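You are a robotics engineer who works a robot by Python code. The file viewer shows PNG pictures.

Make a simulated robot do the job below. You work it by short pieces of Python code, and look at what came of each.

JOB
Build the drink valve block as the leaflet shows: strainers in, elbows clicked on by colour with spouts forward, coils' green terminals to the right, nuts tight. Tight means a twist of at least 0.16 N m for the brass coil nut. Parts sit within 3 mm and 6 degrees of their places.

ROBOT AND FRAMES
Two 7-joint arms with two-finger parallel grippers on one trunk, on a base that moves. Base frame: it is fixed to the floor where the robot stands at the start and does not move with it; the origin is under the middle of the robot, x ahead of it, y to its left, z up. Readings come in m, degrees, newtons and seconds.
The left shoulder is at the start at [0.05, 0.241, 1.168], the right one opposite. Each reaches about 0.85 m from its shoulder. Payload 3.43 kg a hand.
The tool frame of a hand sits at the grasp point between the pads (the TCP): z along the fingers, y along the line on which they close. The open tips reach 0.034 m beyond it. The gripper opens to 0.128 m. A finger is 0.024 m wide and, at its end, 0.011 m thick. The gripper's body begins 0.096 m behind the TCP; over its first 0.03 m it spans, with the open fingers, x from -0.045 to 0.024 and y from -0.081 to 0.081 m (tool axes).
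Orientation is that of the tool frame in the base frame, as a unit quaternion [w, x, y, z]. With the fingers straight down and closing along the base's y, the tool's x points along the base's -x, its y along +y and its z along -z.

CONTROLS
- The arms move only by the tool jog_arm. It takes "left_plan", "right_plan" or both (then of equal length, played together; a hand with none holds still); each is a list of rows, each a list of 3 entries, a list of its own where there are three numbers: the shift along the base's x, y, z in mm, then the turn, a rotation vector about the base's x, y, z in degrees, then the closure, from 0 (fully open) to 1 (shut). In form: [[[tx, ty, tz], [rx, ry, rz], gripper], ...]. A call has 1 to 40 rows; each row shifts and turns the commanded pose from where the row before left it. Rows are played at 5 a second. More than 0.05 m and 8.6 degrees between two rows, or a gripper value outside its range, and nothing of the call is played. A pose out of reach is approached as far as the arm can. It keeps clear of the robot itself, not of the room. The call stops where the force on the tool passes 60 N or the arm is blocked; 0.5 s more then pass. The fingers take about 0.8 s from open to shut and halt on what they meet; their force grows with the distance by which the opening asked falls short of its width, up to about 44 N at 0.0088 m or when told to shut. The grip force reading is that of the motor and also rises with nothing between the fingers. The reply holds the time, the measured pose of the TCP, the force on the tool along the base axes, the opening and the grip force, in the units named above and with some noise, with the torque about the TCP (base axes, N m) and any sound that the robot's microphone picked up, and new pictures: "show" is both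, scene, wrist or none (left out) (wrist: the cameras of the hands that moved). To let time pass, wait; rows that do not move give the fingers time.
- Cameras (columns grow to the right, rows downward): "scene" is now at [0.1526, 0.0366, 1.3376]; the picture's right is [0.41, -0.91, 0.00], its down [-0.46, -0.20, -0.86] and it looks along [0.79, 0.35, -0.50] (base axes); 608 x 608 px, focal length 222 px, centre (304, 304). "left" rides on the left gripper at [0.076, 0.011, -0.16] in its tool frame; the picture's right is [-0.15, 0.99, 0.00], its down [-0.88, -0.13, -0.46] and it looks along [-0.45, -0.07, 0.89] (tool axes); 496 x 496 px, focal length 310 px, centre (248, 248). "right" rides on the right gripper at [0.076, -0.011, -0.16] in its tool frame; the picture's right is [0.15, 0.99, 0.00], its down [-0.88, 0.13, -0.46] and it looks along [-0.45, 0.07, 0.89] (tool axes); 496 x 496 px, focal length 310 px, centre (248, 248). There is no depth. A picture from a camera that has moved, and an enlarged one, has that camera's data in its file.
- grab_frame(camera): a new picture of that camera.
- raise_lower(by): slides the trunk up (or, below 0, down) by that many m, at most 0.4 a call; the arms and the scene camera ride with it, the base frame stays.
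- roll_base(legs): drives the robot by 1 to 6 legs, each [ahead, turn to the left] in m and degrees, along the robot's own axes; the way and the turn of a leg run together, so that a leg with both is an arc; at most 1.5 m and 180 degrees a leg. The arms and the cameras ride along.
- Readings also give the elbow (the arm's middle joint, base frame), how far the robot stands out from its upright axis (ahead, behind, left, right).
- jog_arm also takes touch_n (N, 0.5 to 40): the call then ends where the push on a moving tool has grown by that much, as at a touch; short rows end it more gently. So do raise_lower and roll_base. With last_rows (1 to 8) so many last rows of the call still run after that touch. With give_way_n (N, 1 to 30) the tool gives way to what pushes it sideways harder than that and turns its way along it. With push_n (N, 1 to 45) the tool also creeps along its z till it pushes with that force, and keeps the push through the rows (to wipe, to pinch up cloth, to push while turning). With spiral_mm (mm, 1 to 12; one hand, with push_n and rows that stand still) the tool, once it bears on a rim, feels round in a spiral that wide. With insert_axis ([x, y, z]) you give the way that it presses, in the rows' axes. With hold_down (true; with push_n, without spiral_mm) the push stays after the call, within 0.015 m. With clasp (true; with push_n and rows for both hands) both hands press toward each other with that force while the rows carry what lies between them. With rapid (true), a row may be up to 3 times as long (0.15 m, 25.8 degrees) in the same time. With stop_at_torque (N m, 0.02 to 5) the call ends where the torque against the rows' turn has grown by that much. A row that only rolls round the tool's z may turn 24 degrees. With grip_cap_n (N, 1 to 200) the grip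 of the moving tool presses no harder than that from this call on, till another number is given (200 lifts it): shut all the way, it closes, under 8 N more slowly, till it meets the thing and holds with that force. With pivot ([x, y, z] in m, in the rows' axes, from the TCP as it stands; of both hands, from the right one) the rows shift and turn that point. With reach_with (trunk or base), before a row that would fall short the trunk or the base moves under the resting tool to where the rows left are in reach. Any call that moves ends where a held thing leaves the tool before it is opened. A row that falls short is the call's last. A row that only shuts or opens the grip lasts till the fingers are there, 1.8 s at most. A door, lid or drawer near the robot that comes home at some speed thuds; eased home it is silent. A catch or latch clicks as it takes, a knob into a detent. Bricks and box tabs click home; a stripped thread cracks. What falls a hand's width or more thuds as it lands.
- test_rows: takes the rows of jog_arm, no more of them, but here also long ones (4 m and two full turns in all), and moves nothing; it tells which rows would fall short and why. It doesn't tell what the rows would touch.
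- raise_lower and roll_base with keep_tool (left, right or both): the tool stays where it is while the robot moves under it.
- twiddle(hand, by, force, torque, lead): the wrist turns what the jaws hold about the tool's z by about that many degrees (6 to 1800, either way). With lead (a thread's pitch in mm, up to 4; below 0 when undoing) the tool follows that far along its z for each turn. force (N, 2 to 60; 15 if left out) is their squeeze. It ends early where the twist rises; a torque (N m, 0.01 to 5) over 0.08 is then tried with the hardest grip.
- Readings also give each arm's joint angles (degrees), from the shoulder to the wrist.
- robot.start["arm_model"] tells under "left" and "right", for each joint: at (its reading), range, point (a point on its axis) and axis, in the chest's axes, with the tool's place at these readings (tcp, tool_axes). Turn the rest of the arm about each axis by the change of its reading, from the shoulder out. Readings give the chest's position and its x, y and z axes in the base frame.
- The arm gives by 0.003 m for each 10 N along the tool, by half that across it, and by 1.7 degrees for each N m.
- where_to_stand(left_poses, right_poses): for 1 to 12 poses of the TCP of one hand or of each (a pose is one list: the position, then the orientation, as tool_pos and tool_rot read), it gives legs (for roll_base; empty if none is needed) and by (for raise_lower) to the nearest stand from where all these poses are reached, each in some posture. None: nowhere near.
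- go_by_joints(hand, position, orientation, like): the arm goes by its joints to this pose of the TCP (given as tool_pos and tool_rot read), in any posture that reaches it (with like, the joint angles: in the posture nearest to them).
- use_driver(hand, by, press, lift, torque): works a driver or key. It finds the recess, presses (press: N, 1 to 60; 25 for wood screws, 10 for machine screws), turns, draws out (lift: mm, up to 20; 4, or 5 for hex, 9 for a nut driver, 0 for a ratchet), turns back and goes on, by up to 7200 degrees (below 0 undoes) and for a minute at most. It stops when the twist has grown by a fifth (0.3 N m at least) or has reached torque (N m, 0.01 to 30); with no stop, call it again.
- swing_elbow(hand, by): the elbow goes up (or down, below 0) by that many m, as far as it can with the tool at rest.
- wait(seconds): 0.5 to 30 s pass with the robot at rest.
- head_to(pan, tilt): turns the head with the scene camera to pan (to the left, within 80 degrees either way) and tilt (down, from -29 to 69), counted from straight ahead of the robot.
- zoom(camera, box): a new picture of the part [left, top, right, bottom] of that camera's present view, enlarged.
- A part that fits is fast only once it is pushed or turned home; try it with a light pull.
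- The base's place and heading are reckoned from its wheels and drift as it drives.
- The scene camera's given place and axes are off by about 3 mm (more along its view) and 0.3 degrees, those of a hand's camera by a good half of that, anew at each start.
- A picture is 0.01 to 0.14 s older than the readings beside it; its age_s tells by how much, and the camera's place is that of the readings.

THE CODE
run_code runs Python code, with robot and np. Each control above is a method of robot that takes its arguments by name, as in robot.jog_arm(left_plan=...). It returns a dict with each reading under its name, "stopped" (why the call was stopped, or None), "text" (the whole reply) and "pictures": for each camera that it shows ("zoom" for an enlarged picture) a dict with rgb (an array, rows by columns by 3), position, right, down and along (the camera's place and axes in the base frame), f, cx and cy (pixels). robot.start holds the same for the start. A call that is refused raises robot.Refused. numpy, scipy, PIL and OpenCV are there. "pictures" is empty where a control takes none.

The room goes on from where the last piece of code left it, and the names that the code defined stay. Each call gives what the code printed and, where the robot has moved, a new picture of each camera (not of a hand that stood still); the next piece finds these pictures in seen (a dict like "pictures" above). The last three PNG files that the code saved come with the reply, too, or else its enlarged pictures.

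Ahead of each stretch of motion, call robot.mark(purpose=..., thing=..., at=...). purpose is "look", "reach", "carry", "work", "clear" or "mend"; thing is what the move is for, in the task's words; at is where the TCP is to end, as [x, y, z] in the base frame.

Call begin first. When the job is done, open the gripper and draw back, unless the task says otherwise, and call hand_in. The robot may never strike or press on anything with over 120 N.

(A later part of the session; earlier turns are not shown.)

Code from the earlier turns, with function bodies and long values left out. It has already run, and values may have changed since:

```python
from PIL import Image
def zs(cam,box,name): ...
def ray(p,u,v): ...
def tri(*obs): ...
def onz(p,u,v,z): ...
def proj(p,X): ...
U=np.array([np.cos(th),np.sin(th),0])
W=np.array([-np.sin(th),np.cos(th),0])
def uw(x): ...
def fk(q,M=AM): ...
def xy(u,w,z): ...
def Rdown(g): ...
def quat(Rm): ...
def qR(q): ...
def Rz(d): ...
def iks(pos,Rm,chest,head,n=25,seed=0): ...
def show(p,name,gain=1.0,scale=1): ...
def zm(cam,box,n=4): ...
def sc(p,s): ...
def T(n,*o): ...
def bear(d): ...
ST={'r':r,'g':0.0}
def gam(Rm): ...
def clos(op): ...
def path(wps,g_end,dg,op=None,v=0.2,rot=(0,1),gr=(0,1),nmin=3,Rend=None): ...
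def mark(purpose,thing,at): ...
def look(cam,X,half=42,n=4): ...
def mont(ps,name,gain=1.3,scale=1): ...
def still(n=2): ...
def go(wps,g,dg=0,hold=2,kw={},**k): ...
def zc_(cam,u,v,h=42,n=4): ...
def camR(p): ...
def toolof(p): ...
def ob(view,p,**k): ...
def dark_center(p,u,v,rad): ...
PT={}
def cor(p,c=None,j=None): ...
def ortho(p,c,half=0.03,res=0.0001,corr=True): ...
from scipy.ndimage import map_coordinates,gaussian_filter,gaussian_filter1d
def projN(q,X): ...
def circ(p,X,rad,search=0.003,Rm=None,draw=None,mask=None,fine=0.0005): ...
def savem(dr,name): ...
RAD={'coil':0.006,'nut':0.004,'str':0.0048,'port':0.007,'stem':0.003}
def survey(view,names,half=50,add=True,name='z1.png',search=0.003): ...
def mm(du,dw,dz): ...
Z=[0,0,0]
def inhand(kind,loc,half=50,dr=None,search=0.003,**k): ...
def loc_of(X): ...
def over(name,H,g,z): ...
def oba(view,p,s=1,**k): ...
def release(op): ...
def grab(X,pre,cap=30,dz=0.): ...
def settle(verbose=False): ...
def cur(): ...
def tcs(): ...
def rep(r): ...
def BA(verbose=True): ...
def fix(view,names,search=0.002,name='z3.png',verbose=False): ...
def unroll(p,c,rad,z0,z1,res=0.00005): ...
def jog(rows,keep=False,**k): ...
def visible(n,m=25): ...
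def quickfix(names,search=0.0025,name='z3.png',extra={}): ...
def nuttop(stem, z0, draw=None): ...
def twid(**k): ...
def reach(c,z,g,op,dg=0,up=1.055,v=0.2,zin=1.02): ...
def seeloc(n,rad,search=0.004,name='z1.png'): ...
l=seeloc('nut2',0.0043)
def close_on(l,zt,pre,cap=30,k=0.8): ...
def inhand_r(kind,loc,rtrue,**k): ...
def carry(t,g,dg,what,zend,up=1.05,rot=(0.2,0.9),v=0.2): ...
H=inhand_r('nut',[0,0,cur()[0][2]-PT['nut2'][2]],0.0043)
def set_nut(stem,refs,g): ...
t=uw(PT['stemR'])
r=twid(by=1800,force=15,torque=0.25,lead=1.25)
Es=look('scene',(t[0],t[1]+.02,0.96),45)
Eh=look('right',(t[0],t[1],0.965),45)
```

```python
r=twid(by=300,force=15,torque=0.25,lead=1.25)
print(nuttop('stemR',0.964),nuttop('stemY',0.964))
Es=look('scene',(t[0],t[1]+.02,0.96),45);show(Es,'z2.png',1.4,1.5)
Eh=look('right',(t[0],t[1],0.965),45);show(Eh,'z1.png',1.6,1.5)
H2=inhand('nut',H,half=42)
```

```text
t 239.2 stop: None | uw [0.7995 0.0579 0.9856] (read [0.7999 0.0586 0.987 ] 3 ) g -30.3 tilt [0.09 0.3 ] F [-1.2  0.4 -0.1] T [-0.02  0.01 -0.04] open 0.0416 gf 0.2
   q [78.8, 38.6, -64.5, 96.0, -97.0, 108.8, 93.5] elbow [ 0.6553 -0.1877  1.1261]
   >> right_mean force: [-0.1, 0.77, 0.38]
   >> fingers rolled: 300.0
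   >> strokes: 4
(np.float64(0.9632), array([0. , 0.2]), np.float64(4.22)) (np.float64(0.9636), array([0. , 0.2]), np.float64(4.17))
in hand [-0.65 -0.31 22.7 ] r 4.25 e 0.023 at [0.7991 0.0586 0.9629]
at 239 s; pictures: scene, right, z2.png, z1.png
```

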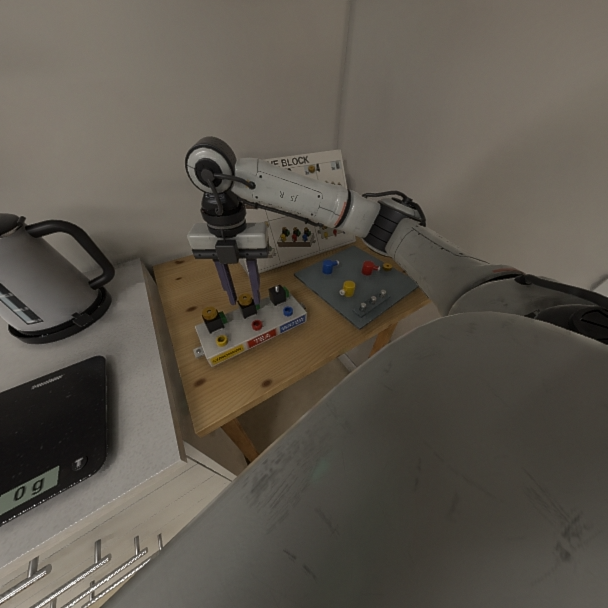

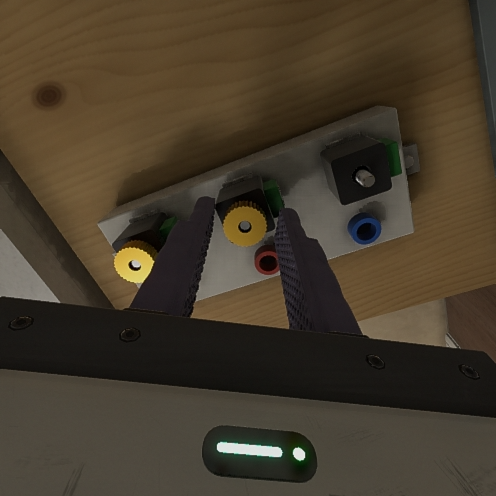

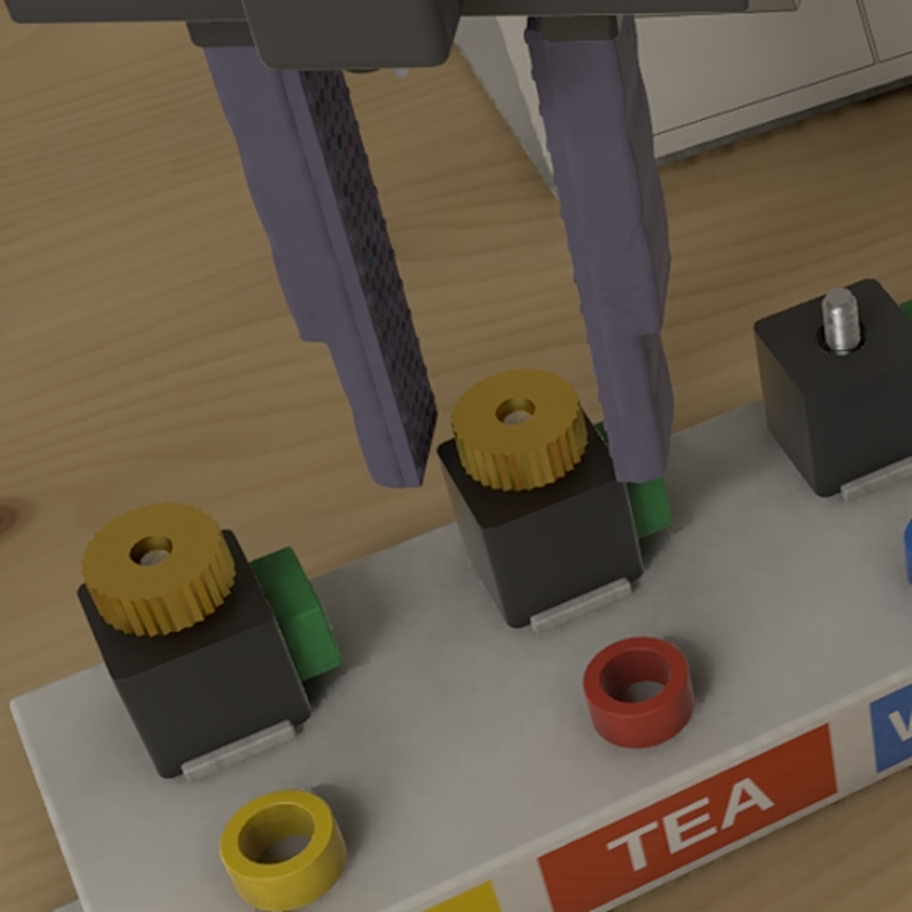

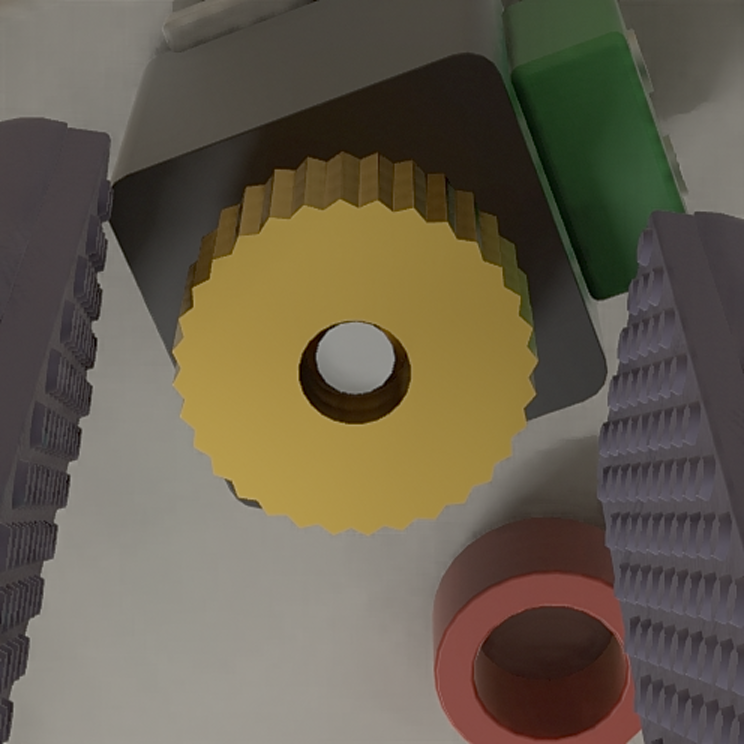

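```python
def depth_and_phase(stem,z=0.9635):
    X=PT[stem].copy();X[2]=z;p=look('right',uw(X),42,8);Xn,rad,px,e=circ(p,X,0.0043)
    Xs,rs,ps_,es=circ(p,Xn-np.array([0,0,0.003]),0.003,search=0.0008,fine=0.0003)
    o,d=ray(cor(p),*ps_);s=((Xn-o)[:2]@d[:2])/(d[:2]@d[:2]);dep=Xn[2]-(o+s*d)[2]
    a=np.linspace(0,2*np.pi,1024,endpoint=False);uv=projN(cor(p),Xn+0.01365*rad/0.0043*(np.cos(a)[:,None]*U+np.sin(a)[:,None]*W))-.5
    sig=map_coordinates(p['rgb'][...,0]-p['rgb'][...,2],[uv[:,1],uv[:,0]],order=1);F=np.fft.rfft(sig);k=20+np.argmax(np.abs(F[20:50]))
    print('stem depth mm',round(dep*1000,2),'rs',round(rs*1000,2),'teeth',k,'phase deg',round(-np.degrees(np.angle(F[k]))/k,2))
depth_and_phase('stemR')
def tz(r): return r['right_torque'][2]
r=jog([[Z,Z,1.0],[Z,Z,1.0]],grip_cap_n=200);print(tz(r))
tot=0
for i in range(6):
    r=robot.jog_arm(right_plan=[[Z,[0,0,-0.25],1.0]]*2,stop_at_torque=0.2);tot+=0.5
    print(tot,r['stopped'],r['right_torque'],r['right_wrist_force'],r['right_grip_force'],r['right_opening'],r['right_joint angles'][6],[l for l in r['text'].split('\n') if 'sound' in l or 'heard' in l])
    if abs(tz(r))>0.2 or r['stopped']: break
rep(r);depth_and_phase('stemR')
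```

```text
stem depth mm 2.95 rs 3.08 teeth 32 phase deg 4.76
t 240.4 stop: None | uw [0.7996 0.0582 0.9856] (read [0.8   0.059 0.987] 3 ) g -30.3 tilt [0.1  0.29] F [ 0.7  1.1 -0.4] T [-0.09  0.22 -0.04] open 0.0267 gf 43.8
   q [78.8, 38.6, -64.5, 96.0, -97.0, 108.8, 93.5] elbow [ 0.6553 -0.1877  1.1261]
   >> right_mean force: [-0.11, 0.37, 0.02]
   >> right joints allow a turn about the tool's z of: [80.0, -260.0]
   meas-pred mm [ 0.1  0.3 -0. ]
-0.04
0.5 stopped in row 2 (right hand): the torque grew by the amount asked; the commanded pose is now the measured one [0.08, -0.15, 0.02] [0.1, -0.2, 0.5] 43.9 0.0267 93.9 []
t 241.4 stop: stopped in row 2 (right hand): the torque grew by the amount asked; the commanded pose is now the measured one | uw [0.7995 0.0583 0.9857] (read [0.8   0.059 0.987] 3 ) g -30.5 tilt [0.14 0.25] F [-0.  -0.2  0.5] T [-0.02 -0.17  0.02] open 0.0267 gf 43.9
   q [80.4, 39.2, -66.9, 96.1, -95.8, 107.3, 93.9] elbow [ 0.6562 -0.1896  1.1303]
   >> right joints allow a turn about the tool's z of: [80.0, -260.0]
   >> stopped in row 2 (right hand): the torque grew by the amount asked; the commanded pose is now the measured one
stem depth mm 2.96 rs 3.09 teeth 32 phase deg 4.64
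at 241 s; pictures: scene, right, 1012_zoom.png, 1013_zoom.png, 1014_zoom.png
```

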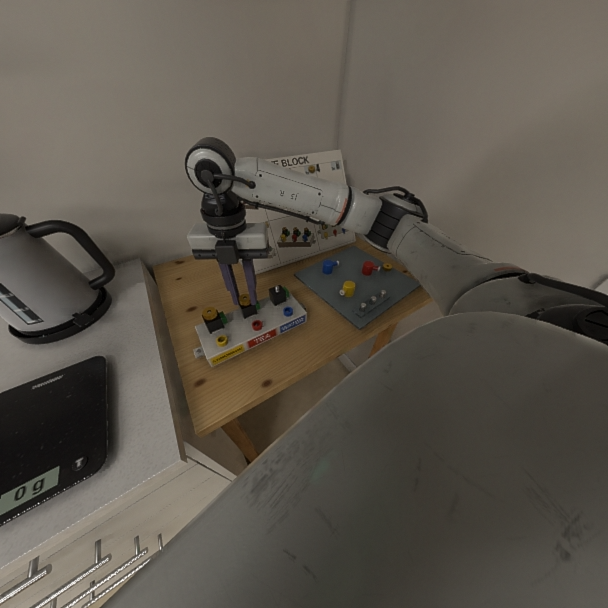

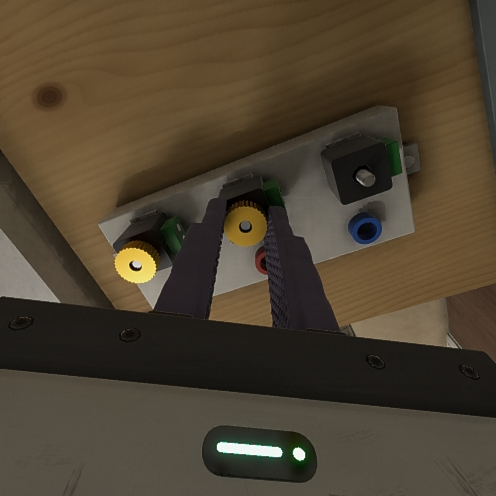

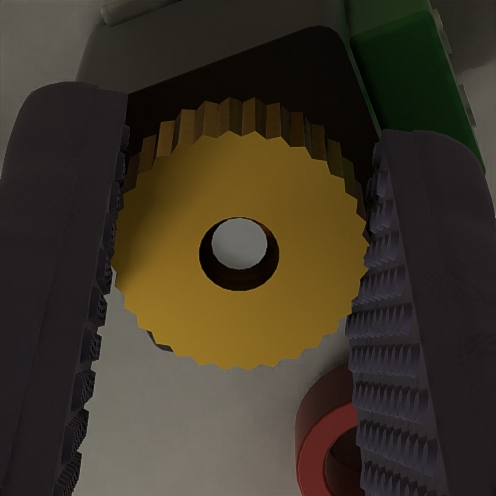

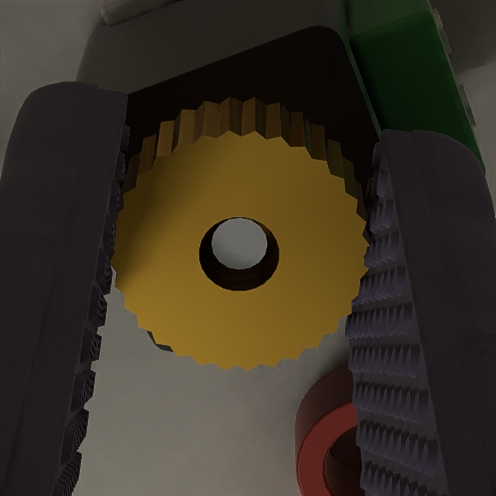

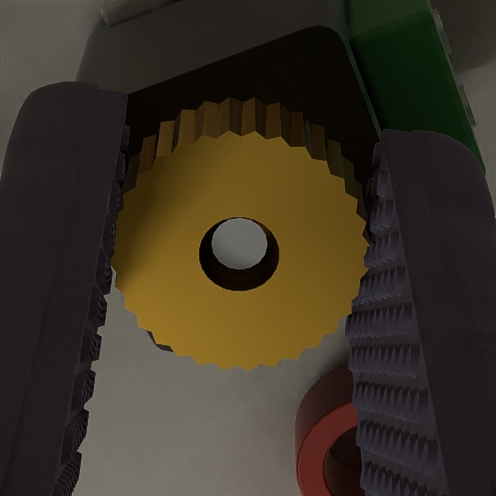

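```python
def snug(step=0.15,n=8,goal=0.21):
    tot=0
    for i in range(n):
        r=robot.jog_arm(right_plan=[[Z,[0,0,-step],1.0]]);tot+=step
        print(round(tot,2),r['stopped'],r['right_torque'],r['right_wrist_force'],r['right_grip_force'],r['right_joint angles'][6],[l for l in r['text'].split('\n') if 'sound' in l or 'heard' in l])
        if abs(tz(r))>goal or r['stopped']: break
    return r
r=snug()
print([tz(robot.wait(seconds=0.5)) for i in range(3)])
rep(r);depth_and_phase('stemR');Image.fromarray(np.zeros((8,8,3),np.uint8)).save('z1.png')
```

```text
0.15 None [-0.27, 0.06, -0.07] [0.0, 0.5, 0.6] 43.6 94.1 []
0.3 None [-0.07, -0.14, -0.02] [1.1, 0.6, 0.9] 43.3 94.1 []
0.45 None [-0.01, -0.14, 0.2] [0.5, 1.4, 0.0] 44.2 94.4 []
0.6 None [-0.15, -0.16, 0.11] [0.2, 0.7, 0.8] 44.4 94.5 []
0.75 None [-0.24, -0.12, 0.13] [-0.4, 1.1, -0.4] 44.1 94.6 []
0.9 None [0.06, 0.03, 0.23] [0.6, -0.8, -1.0] 44.7 94.6 []
[0.13, 0.1, 0.03]
t 244.4 stop: None | uw [0.7993 0.0588 0.9862] (read [0.8    0.0591 0.987 ] 3 ) g -31.2 tilt [0.03 0.2 ] F [ 0. -1. -1.] T [ 0.07 -0.01  0.23] open 0.0267 gf 44.7
   q [85.4, 40.4, -73.8, 96.0, -92.1, 103.3, 94.6] elbow [ 0.6488 -0.1952  1.1557]
   >> right joints allow a turn about the tool's z of: [70.0, -260.0]
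stem depth mm 2.94 rs 3.1 teeth 32 phase deg 4.37
at 246 s; pictures: scene, z1.png
```

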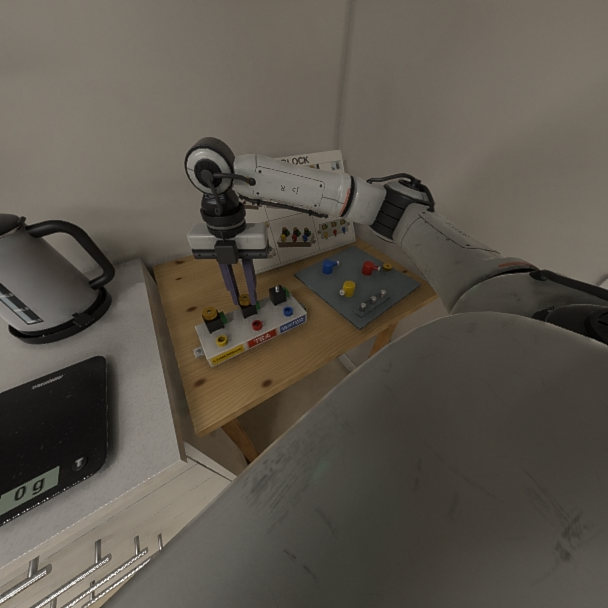

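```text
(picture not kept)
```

```python
def tmean(n=12):
    a=np.array([robot.wait(seconds=0.5)['right_torque'] for i in range(n)]);print(a[:,2],'mean',a.mean(0).round(3),'sd',a.std(0).round(3));return a[:,2].mean()
tmean(14)
r=robot.wait(seconds=0.5);print(r['text'])
```

```text
[ 0.05  0.03  0.01  0.01 -0.09 -0.06 -0.08 -0.03 -0.04 -0.02 -0.01 -0.03 -0.06 -0.07] mean [-0.01  -0.016 -0.028] sd [0.241 0.099 0.041]
clock: 253.6
left_tool_pos: [0.1639, 0.836, 1.2074]
left_tool_rot: [0.0, -0.374, 0.927, 0.0]
left_wrist_force: [0.1, 1.3, 0.8]
left_mean force: [-0.22, 0.2, 0.32]
left_torque: [-0.01, 0.0, -0.01]
left_opening: 0.128
left_grip_force: 0.1
left_joint angles: [-12.0, 132.3, 33.0, 93.2, 132.9, -100.4, 24.5]
left_elbow: [-0.1043, 0.7257, 1.3754]
right_tool_pos: [0.6214, 0.5072, 0.987]
right_tool_rot: [-0.001, 1.0, 0.031, -0.001]
right_wrist_force: [-0.4, 1.3, -0.3]
right_mean force: [0.18, 0.03, 0.17]
right_torque: [-0.23, 0.09, -0.06]
right_opening: 0.0267
right_grip_force: 44.0
right_joint angles: [85.4, 40.4, -73.8, 96.0, -92.1, 103.3, 95.1]
right_elbow: [0.6469, 0.2129, 1.1536]
trunk travel left (down, up): [-0.338, 0.063]
robot x, y, heading: [0.1328, 0.3182, 44.1]
stands out: [0.572, 0.28, 0.536, 0.497]
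chest position: [0.1344, 0.3165, 1.1668]
chest axes: [[0.72, 0.6939, 0.0], [-0.6939, 0.72, 0.0], [0.0, 0.0, 1.0]]
head pan, tilt: [-42.0, 45.9]
at 254 s; pictures: scene
```

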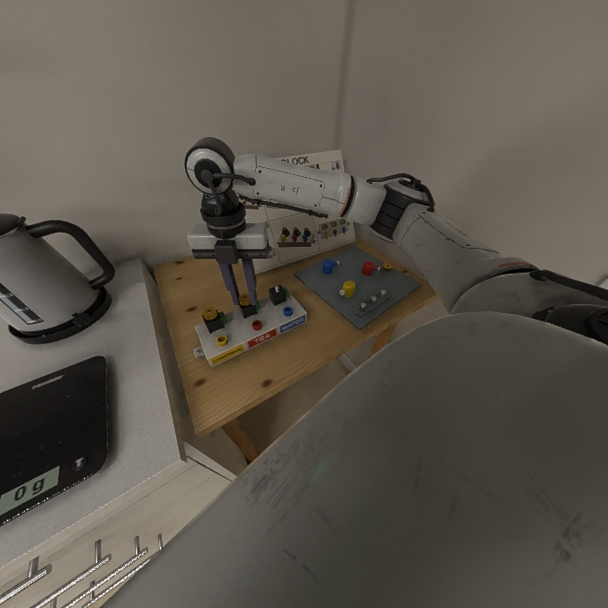

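```python
def tiny(): Image.fromarray(np.zeros((4,4,3),np.uint8)).save('z1.png')
depth_and_phase('stemR')
r=robot.jog_arm(right_plan=[[Z,[0,0,-0.5],1.0]]*8,stop_at_torque=0.3);rep(r)
depth_and_phase('stemR')
Eh=look('right',(t[0],t[1],0.965),45);show(Eh,'z1.png',1.6,1.5)
```

```text
stem depth mm 2.95 rs 3.1 teeth 32 phase deg 4.45
t 254.6 stop: stopped in row 4 (right hand): the torque grew by the amount asked; the commanded pose is now the measured one | uw [0.7997 0.0585 0.9856] (read [0.8    0.0591 0.987 ] 3 ) g -32.1 tilt [0.05 0.13] F [-0.   0.3 -0.2] T [-0.04 -0.04 -0.09] open 0.0267 gf 44.0
   q [85.4, 40.4, -73.8, 96.0, -92.2, 103.3, 95.8] elbow [ 0.6537 -0.1946  1.1545]
   >> right joints allow a turn about the tool's z of: [70.0, -260.0]
   >> stopped in row 4 (right hand): the torque grew by the amount asked; the commanded pose is now the measured one
stem depth mm 2.93 rs 3.09 teeth 32 phase deg 4.08
at 255 s; pictures: scene, z1.png
```

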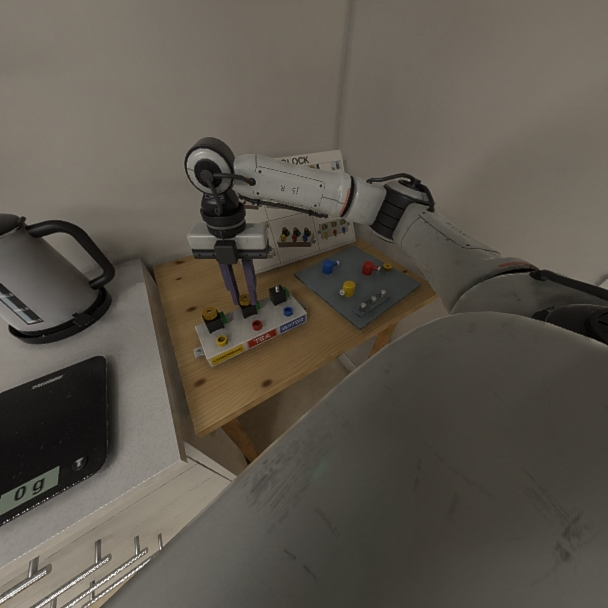

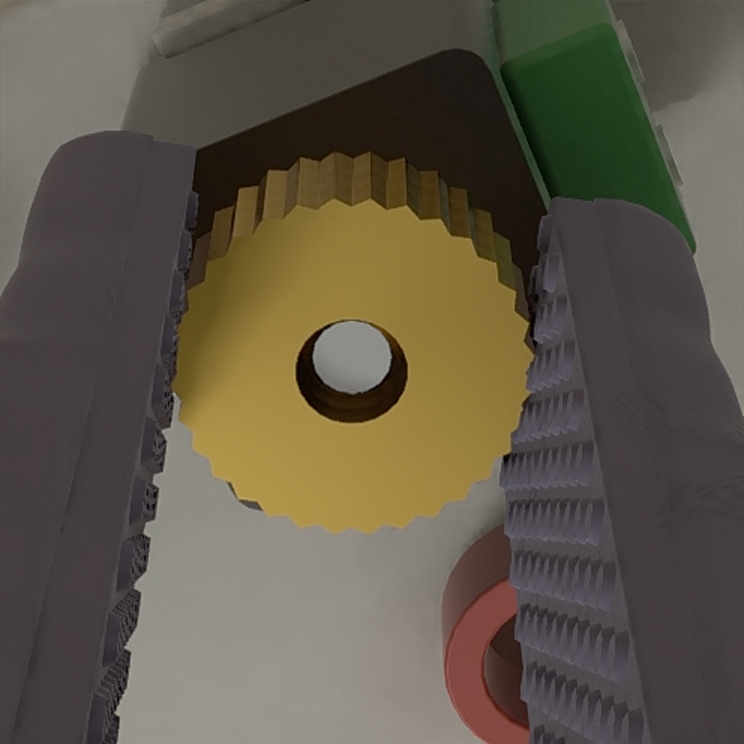

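```python
ST['pose']=((cur()[0]+np.array(r['right_tool_pos']))/2,cur()[1])
p0=uw(cur()[0])
mark('clear','second brass coil nut',(p0[0],p0[1],1.03))
jog(release(0.044))
def reach(c,z,g,op,dg=0,up=1.055,v=0.2,zin=1.02,rot=(0.2,0.8)):
    p0=uw(cur()[0]);gp=(c[0],c[1],z)
    wp=[(p0[0],p0[1],p0[2]+0.6*(up-p0[2])),(p0[0],p0[1]-.005,up),(gp[0],gp[1]+.005,zin),(gp[0],gp[1],z+0.04),gp]
    tr=robot.test_rows(right_plan=path(wp,g,dg,rot=rot,v=v))['text'];print(tr)
    if not tr.startswith('every'): raise Exception('not in reach')
    return go(wp,g,dg,rot=rot,op=op,gr=(0.3,0.7),v=v)
c=uw(PT['nut3'])
mark('reach','third brass coil nut',(c[0],c[1],0.926))
r=reach(c,0.928,92,0.044,dg=124,rot=(0.08,0.7))
l=seeloc('nut3',0.0043)
HPr=look('right',(0.78,-0.32,0.91),60)
```

```text
t 255.4 stop: None | uw [0.7998 0.0585 0.9856] (read [0.7999 0.0591 0.987 ] 3 ) g -32.1 tilt [0.04 0.13] F [-0.   0.3  0.6] T [-0.03  0.01  0.02] open 0.0438 gf 0.0
   q [85.4, 40.4, -73.8, 96.0, -92.2, 103.3, 95.8] elbow [ 0.6537 -0.1946  1.1545]
   >> right_mean force: [-0.2, 0.13, 0.2]
   >> right joints allow a turn about the tool's z of: [70.0, -260.0]
   meas-pred mm [ 0.  -0.1  0. ]
every row is in reach
t 260.5 stop: None | uw [ 0.7557 -0.3832  0.928 ] (read [ 0.755  -0.3835  0.9295] 3 ) g 92.1 tilt [-0.03 -0.18] F [-0.4  0.4 -0.5] T [-0.04 -0.01  0.01] open 0.0438 gf 0.0
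   q [80.8, 87.8, -80.9, 76.4, -90.5, 89.9, -94.6] elbow [ 0.4594 -0.3505  1.1645]
   >> right_mean force: [0.04, -0.12, -0.16]
   >> right joints allow a turn about the tool's z of: [260.0, -70.0]
   meas-pred mm [-2.2 -0.1  0.8]
local [ 0.29  1.54 24.39] r 4.28 e 0.023 world d [-0.3  0.5  0. ]
at 261 s; pictures: scene, right, z1.png
```

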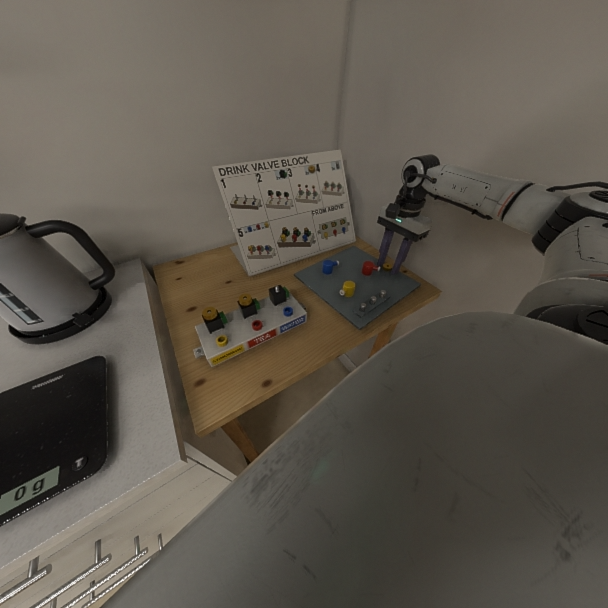

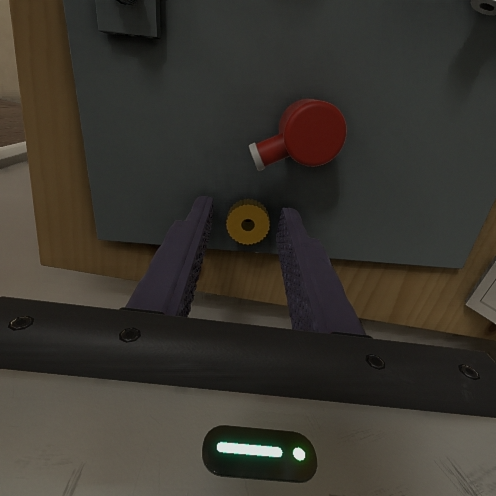

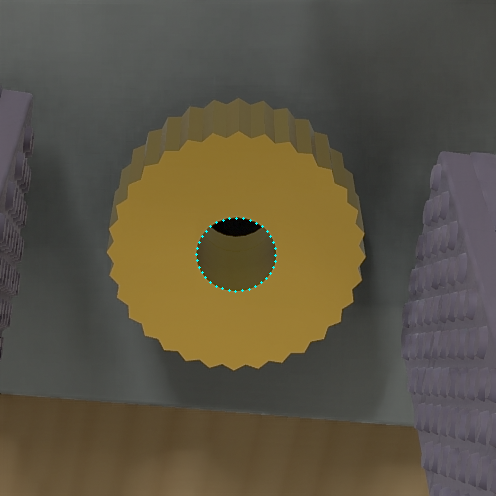

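```python
r=close_on(l,0.0225,0.036)
H=inhand_r('nut',[0,0,cur()[0][2]-PT['nut3'][2]],0.0043)
assert 0.025<r['right_opening']<0.029 and abs(H[0])<0.0013
t=over('stemB',H,160,1.007)
r=carry(t,160,68,'third brass coil nut onto the water stem',0.9915,rot=(0.3,0.9))
quickfix(['portY','portR','portB']);print('target',t)
H2=inhand_r('nut',H,0.0043)
```

```text
t 262.4 stop: None | uw [ 0.7575 -0.3841  0.9274] (read [ 0.7569 -0.3825  0.928 ] 3 ) g 92.2 tilt [-0.04 -0.24] F [-0.7  0.5 -0.2] T [ 0.02 -0.02 -0.01] open 0.0267 gf 26.0
   q [80.6, 87.5, -80.9, 76.1, -90.5, 89.7, -94.7] elbow [ 0.4587 -0.3494  1.164 ]
   >> right_mean force: [-0.22, 0.12, 0.09]
   >> right joints allow a turn about the tool's z of: [260.0, -70.0]
   meas-pred mm [-0.3 -0.2  1.1]
in hand [ 0.03  0.04 23.18] by size [-0.14  0.06 23.58] 4.291 0.024
every row is in reach
t 265.9 stop: None | uw [ 0.7979 -0.0215  1.006 ] (read [ 0.7973 -0.0203  1.0066] 3 ) g 160.2 tilt [-0.13 -0.06] F [ 0.2  0.7 -1.2] T [ 0.02 -0.   -0.01] open 0.0267 gf 25.8
   q [91.0, 52.7, -77.7, 98.8, -87.2, 102.9, -104.8] elbow [ 0.6145 -0.2501  1.1757]
   >> right_mean force: [0.27, 0.45, -0.85]
   >> right joints allow a turn about the tool's z of: [270.0, -60.0]
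   meas-pred mm [ 0.2  0.4 -0.7]
   portY d [ 0.6  -0.96  0.  ] r 7.63 e 0.027 True
   portR d [ 0.7  -0.79  0.  ] r 7.6 e 0.039 True
   portB d [ 0.61 -0.92  0.  ] r 7.45 e 0.044 True
   fixed pose [ 0.7973 -0.0207  1.0059] 160.21 [-0.17  0.  ] chi2 4.6
target (np.float64(0.7974483111331147), np.float64(-0.021330857809403577), 1.007)
in hand [-0.01  0.04 23.38] by size [ 0.04  0.03 23.28] 4.302 0.001
at 266 s; pictures: scene, right, z3.png
```

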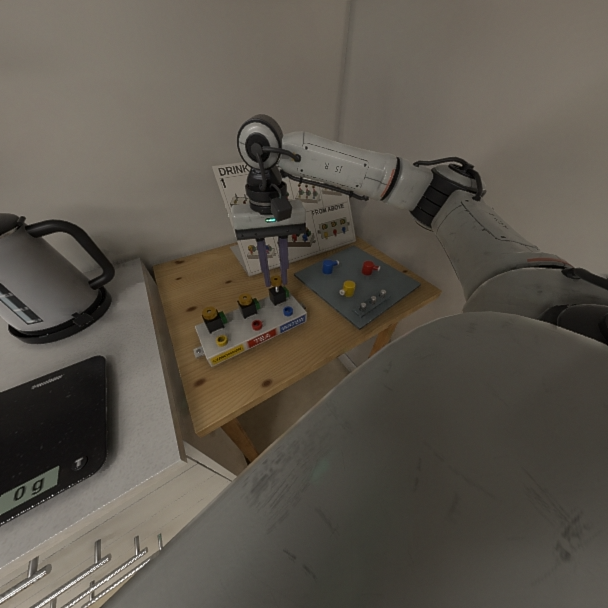

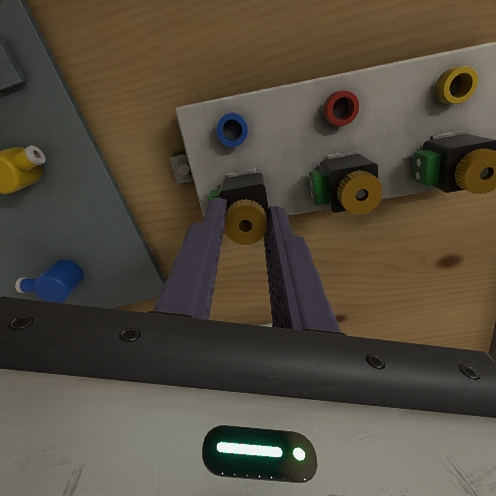

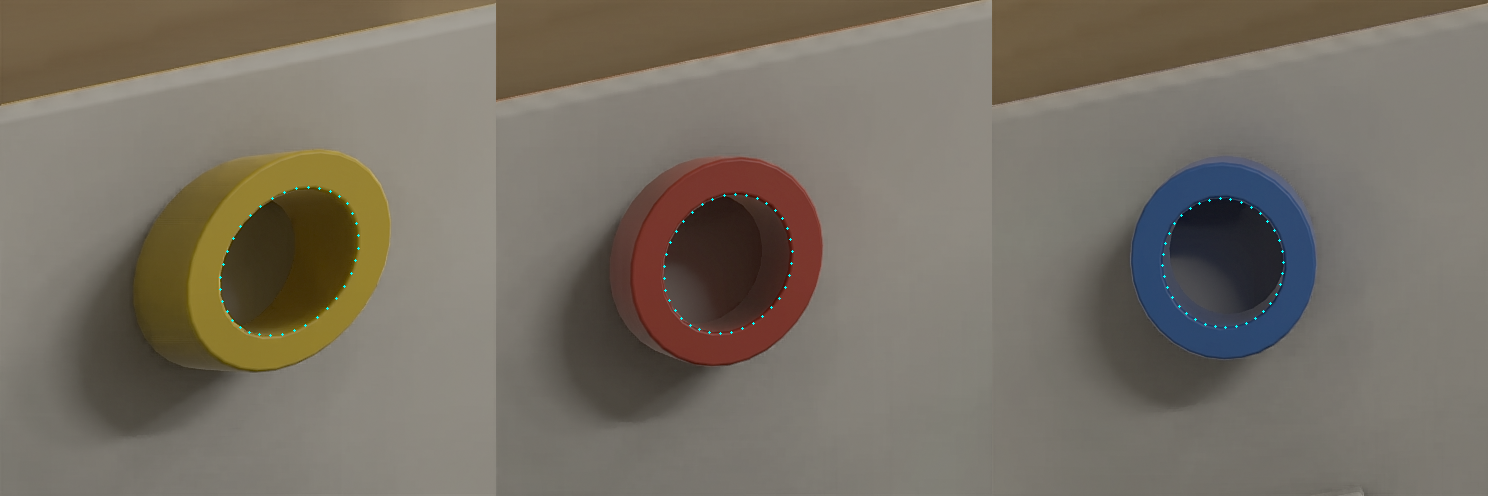

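```python
HQy=zc_('right',42,168);HQb=zc_('right',52,280)
t=over('stemB',H,160,0.969+H[2]-0.0035)
r=go([(t[0],t[1],1.003),(t[0],t[1],1.0),t],160,v=0.009,hold=0,rot=(0,0.3),kw=dict(touch_n=4))
quickfix(['portY','portR','portB'],name=None);print('nut top',cur()[0][2]-H[2],'err',uw(cur()[0])[:2]-np.array(t[:2]))
Eh=look('right',(t[0],t[1],0.965),45);show(Eh,'z1.png',1.6,1.5)
```

```text
t 268.7 stop: stopped in row 11 (right hand): the force on the tool changed by as much as was asked; the commanded pose now lies on the row's line, as far along as the tool got | uw [ 0.7974 -0.0216  0.9921] (read [ 0.7979 -0.0211  0.9933] 3 ) g 160.1 tilt [-0.08  0.03] F [0.4 0.1 0. ] T [ 0.03 -0.01  0.  ] open 0.0267 gf 25.1
   q [89.5, 53.1, -78.2, 99.3, -88.3, 101.4, -104.9] elbow [ 0.6141 -0.2519  1.1697]
   >> right joints allow a turn about the tool's z of: [270.0, -60.0]
   >> stopped in row 11 (right hand): the force on the tool changed by as much as was asked; the commanded pose now lies on the row's line, as far along as the tool got
   portR d [-0.05 -0.13  0.  ] r 7.62 e 0.054 True
   portB d [-0.16 -0.21  0.  ] r 7.43 e 0.03 True
   fixed pose [ 0.7975 -0.0214  0.992 ] 160.17 [-0.08  0.04] chi2 0.6
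nut top 0.9685879922234781 err [ 0.0001 -0.0001]
at 269 s; pictures: scene, right, z1.png
```

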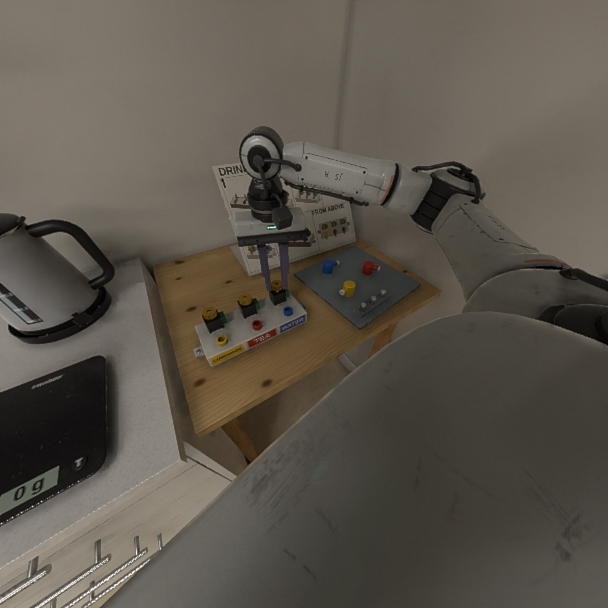

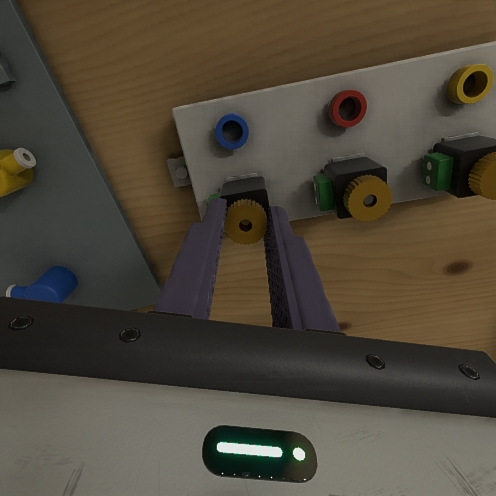

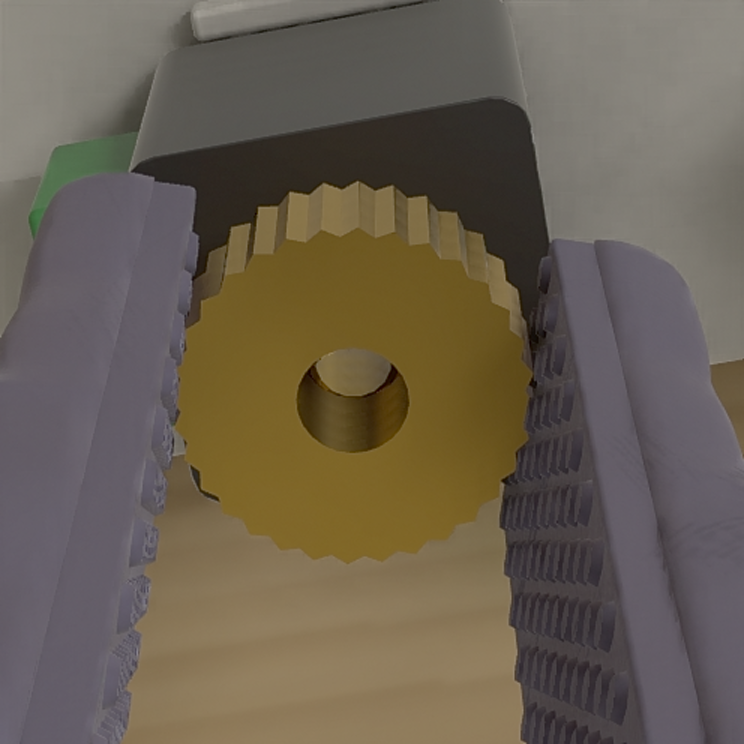

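```python
t=uw(PT['stemB'])
mark('work','third brass coil nut',(t[0],t[1],0.987))
r=twid(by=900,force=15,torque=0.25,lead=1.25)
depth_and_phase('stemB',0.9655)
if not r['stopped']:
    r=twid(by=900,force=15,torque=0.25,lead=1.25)
print(nuttop('stemB',0.964),nuttop('stemR',0.964),nuttop('stemY',0.964))
depth_and_phase('stemB')
Es=look('scene',(t[0],t[1]+.04,0.96),45);show(Es,'z2.png',1.4,1.5)
Eh=look('right',(t[0],t[1],0.965),45);show(Eh,'z1.png',1.6,1.5)
```

```text
t 303.2 stop: None | uw [ 0.7967 -0.021   0.9902] (read [ 0.7966 -0.0214  0.9894] 3 ) g -20.9 tilt [0.49 0.52] F [-0.2  1.  -0.2] T [ 0.02  0.01 -0.03] open 0.0421 gf 0.1
   q [75.3, 50.5, -59.4, 100.3, -96.3, 109.6, 76.0] elbow [ 0.6182 -0.2445  1.1209]
   >> right_mean force: [0.08, 0.11, -0.04]
   >> fingers rolled: 900.0
   >> strokes: 6
stem depth mm 5.08 rs 3.04 teeth 32 phase deg -4.32
t 345.3 stop: the twist at the wrist rose to the torque asked for | uw [ 0.7983 -0.021   0.9868] (read [ 0.7966 -0.0215  0.9875] 3 ) g 172.9 tilt [0.38 0.44] F [-0.6  0.  -0.4] T [-0.02  0.01 -0.04] open 0.0425 gf 0.0
   q [76.5, 51.0, -61.7, 100.0, -95.5, 108.3, -117.9] elbow [ 0.6182 -0.2413  1.1289]
   >> right_mean force: [0.09, 0.05, -0.08]
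   >> fingers rolled: 646.0
   >> strokes: 7
   >> stopped: the twist at the wrist rose to the torque asked for
(np.float64(0.9634), array([0.1, 0.2]), np.float64(4.18)) (np.float64(0.9635), array([0. , 0.2]), np.float64(4.19)) (np.float64(0.9637), array([0. , 0.2]), np.float64(4.19))
stem depth mm 3.0 rs 3.08 teeth 32 phase deg 4.31
at 345 s; pictures: scene, right, z2.png, z1.png
```

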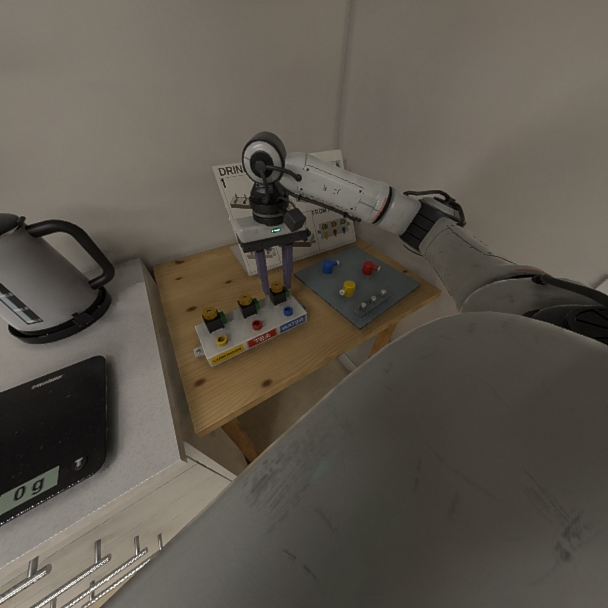

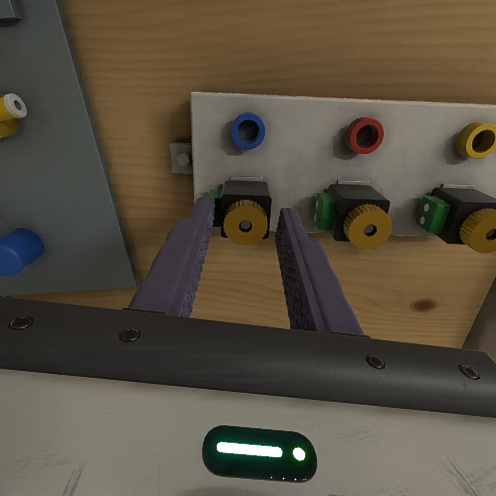

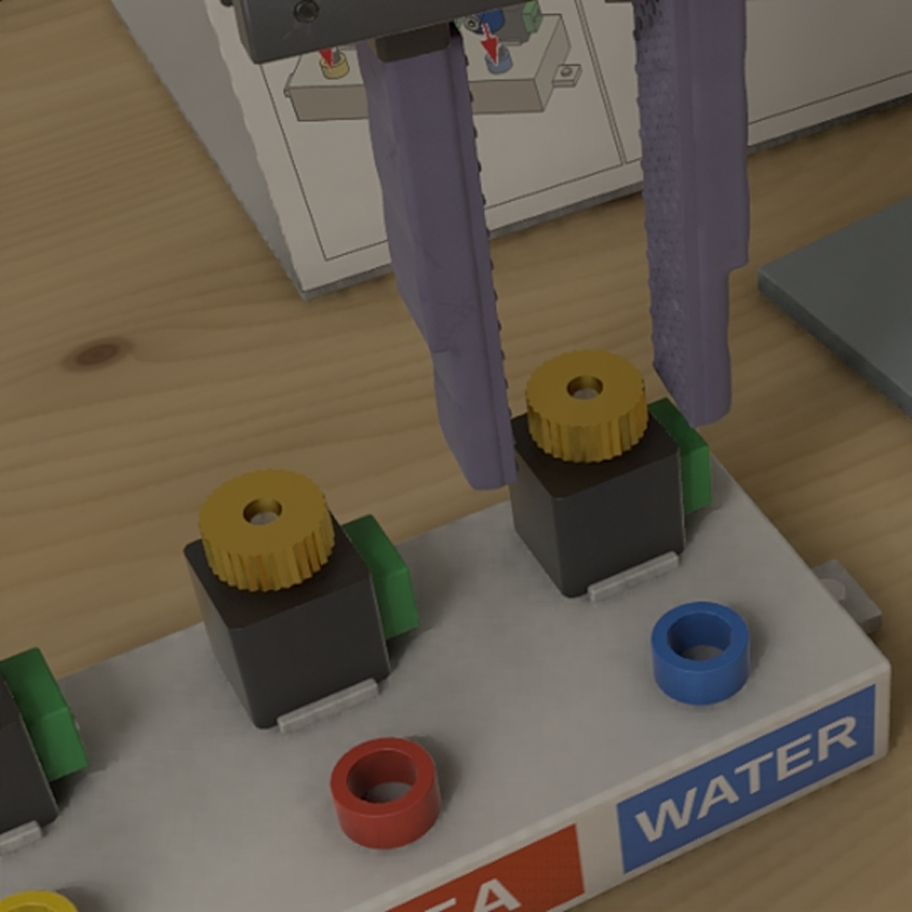

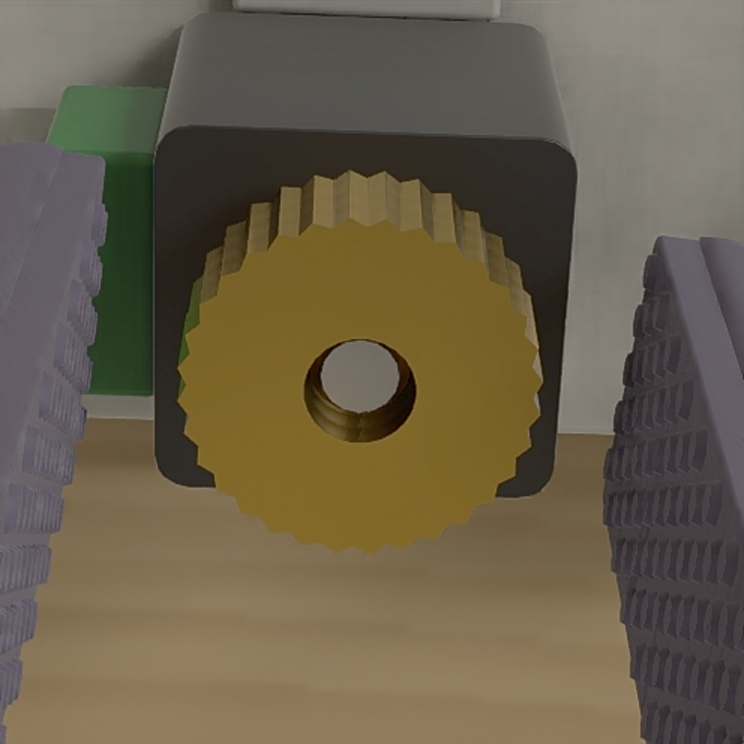

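```python
for k in 'YRB':
    PT['nutS'+k]=PT['stem'+k].copy();PT['nutS'+k][2]=0.9635
c=uw(PT['str1']);print(c)
mark('reach','first strainer',(c[0],c[1],0.9372))
r=reach(c,0.940,140,0.028,zin=1.03,up=1.04,v=0.18)
l=seeloc('str1',0.0057)
Es=look('scene',(c[0],c[1]-.02,0.92),45);show(Es,'z2.png',1.4,1.5)
```

```text
[ 0.669  -0.1938  0.9142]
every row is in reach
t 348.2 stop: None | uw [ 0.6679 -0.1953  0.9368] (read [ 0.6689 -0.1948  0.94  ] 3 ) g 140.0 tilt [-0.05  0.04] F [-0.7 -1.5 -0.7] T [ 0.04 -0.04  0.  ] open 0.0275 gf 0.1
   q [81.1, 95.8, -79.9, 123.3, -88.5, 90.5, -103.5] elbow [ 0.4141 -0.357   1.1721]
   >> right_mean force: [0.18, -0.55, -0.21]
   >> right joints allow a turn about the tool's z of: [270.0, -60.0]
   meas-pred mm [-0.6 -1.2 -1.6]
local [ 0.07  0.92 24.87] r 5.7 e 0.02 world d [-1.3 -0.2  0. ]
at 348 s; pictures: scene, right, z1.png, z2.png
```

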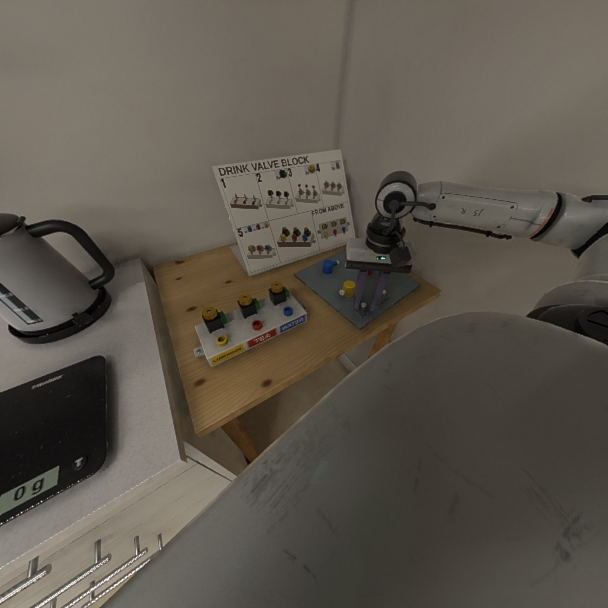

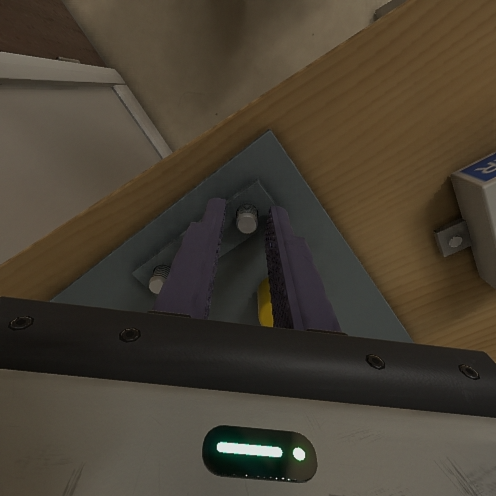

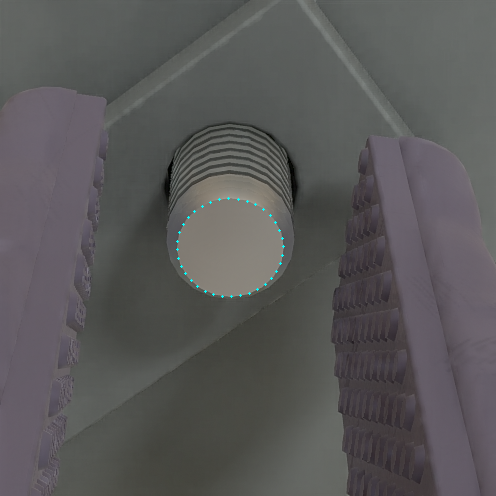

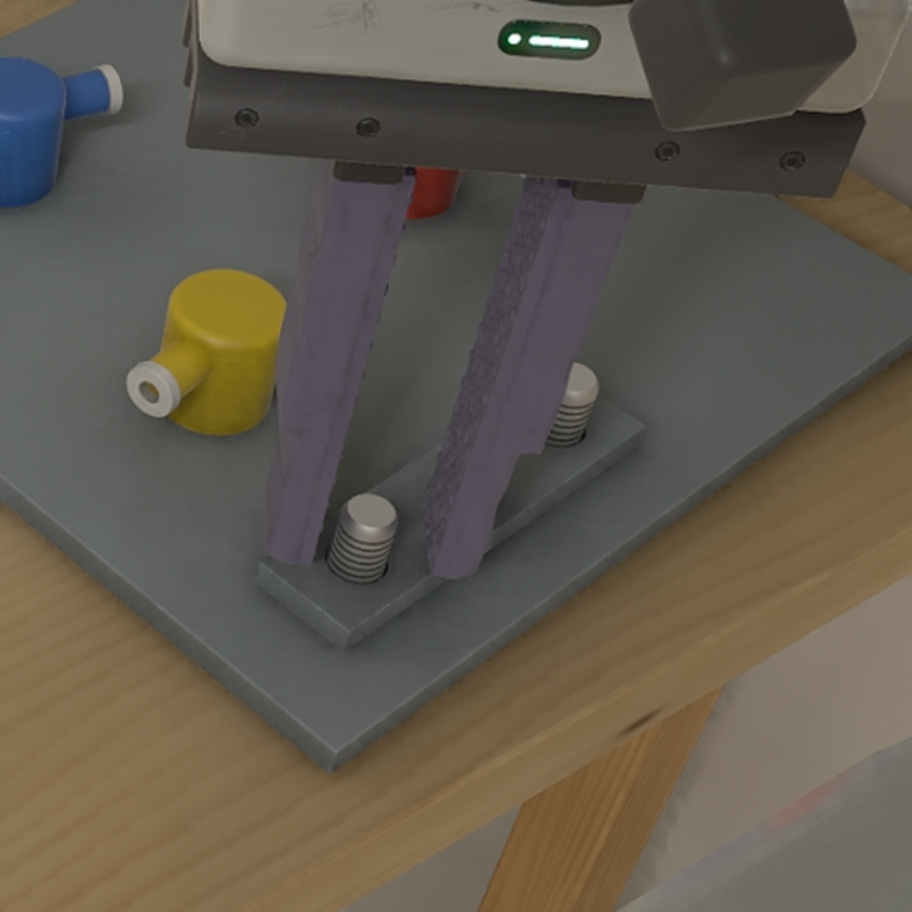

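```python
r=close_on(l,0.0238,0.021,cap=18)
H=inhand_r('str',[0,0,cur()[0][2]-PT['str1'][2]],0.0057)
assert 0.011<r['right_opening']<0.015
t=over('portY',H,140,0.985)
r=carry(t,140,0,'first strainer into the lemonade port',0.962,up=1.035)
quickfix(['portR','portB','nutSR','nutSB']);print('target',t)
H2=inhand_r('str',H,0.0057)
Es=look('scene',(t[0],t[1],0.94),40);show(Es,'z2.png',1.4,1.5)
Eh=look('right',(t[0],t[1],0.94),45);show(Eh,'z1.png',1.5,2)
```

```text
t 350.1 stop: None | uw [ 0.6684 -0.1932  0.9363] (read [ 0.6696 -0.1932  0.9382] 3 ) g 140.2 tilt [-0.03 -0.03] F [-0.2 -0.2  0. ] T [ 0.    0.   -0.01] open 0.0129 gf 14.5
   q [80.9, 95.4, -80.0, 123.3, -88.8, 90.3, -103.1] elbow [ 0.4191 -0.3579  1.1729]
   >> right_mean force: [0.14, -0.11, 0.04]
   >> right joints allow a turn about the tool's z of: [270.0, -70.0]
   meas-pred mm [-0.1  0.8 -0.7]
in hand [-0.31  0.07 23.36] by size [ 0.88 -0.08 20.56] 5.789 0.021
every row is in reach
t 353.3 stop: None | uw [0.7475 0.1414 0.9831] (read [0.7485 0.142  0.9853] 3 ) g 140.1 tilt [-0.02  0.13] F [-0.1  1.2  1.6] T [ 0.04 -0.    0.01] open 0.0128 gf 17.2
   q [93.5, 31.1, -84.5, 100.9, -85.7, 96.5, -60.9] elbow [ 0.6733 -0.1472  1.1856]
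   >> right_mean force: [0.0, -0.3, -0.51]
   >> right joints allow a turn about the tool's z of: [230.0, -110.0]
   meas-pred mm [-0.3  2.1 -0.8]
   portR d [-0.27  0.84  0.  ] r 7.48 e 0.033 True
   portB d [-0.31  1.38  0.  ] r 7.49 e 0.05 True
   fixed pose [0.7476 0.1409 0.9837] 140.12 [-0.01  0.06] chi2 3.3
target (np.float64(0.7482694222311673), np.float64(0.13959196694201068), 0.985)
in hand [ 0.28 -0.02 21.96] by size [ 0.94 -0.11 20.38] 5.75 0.026
at 353 s; pictures: scene, right, z3.png, z2.png, z1.png
```

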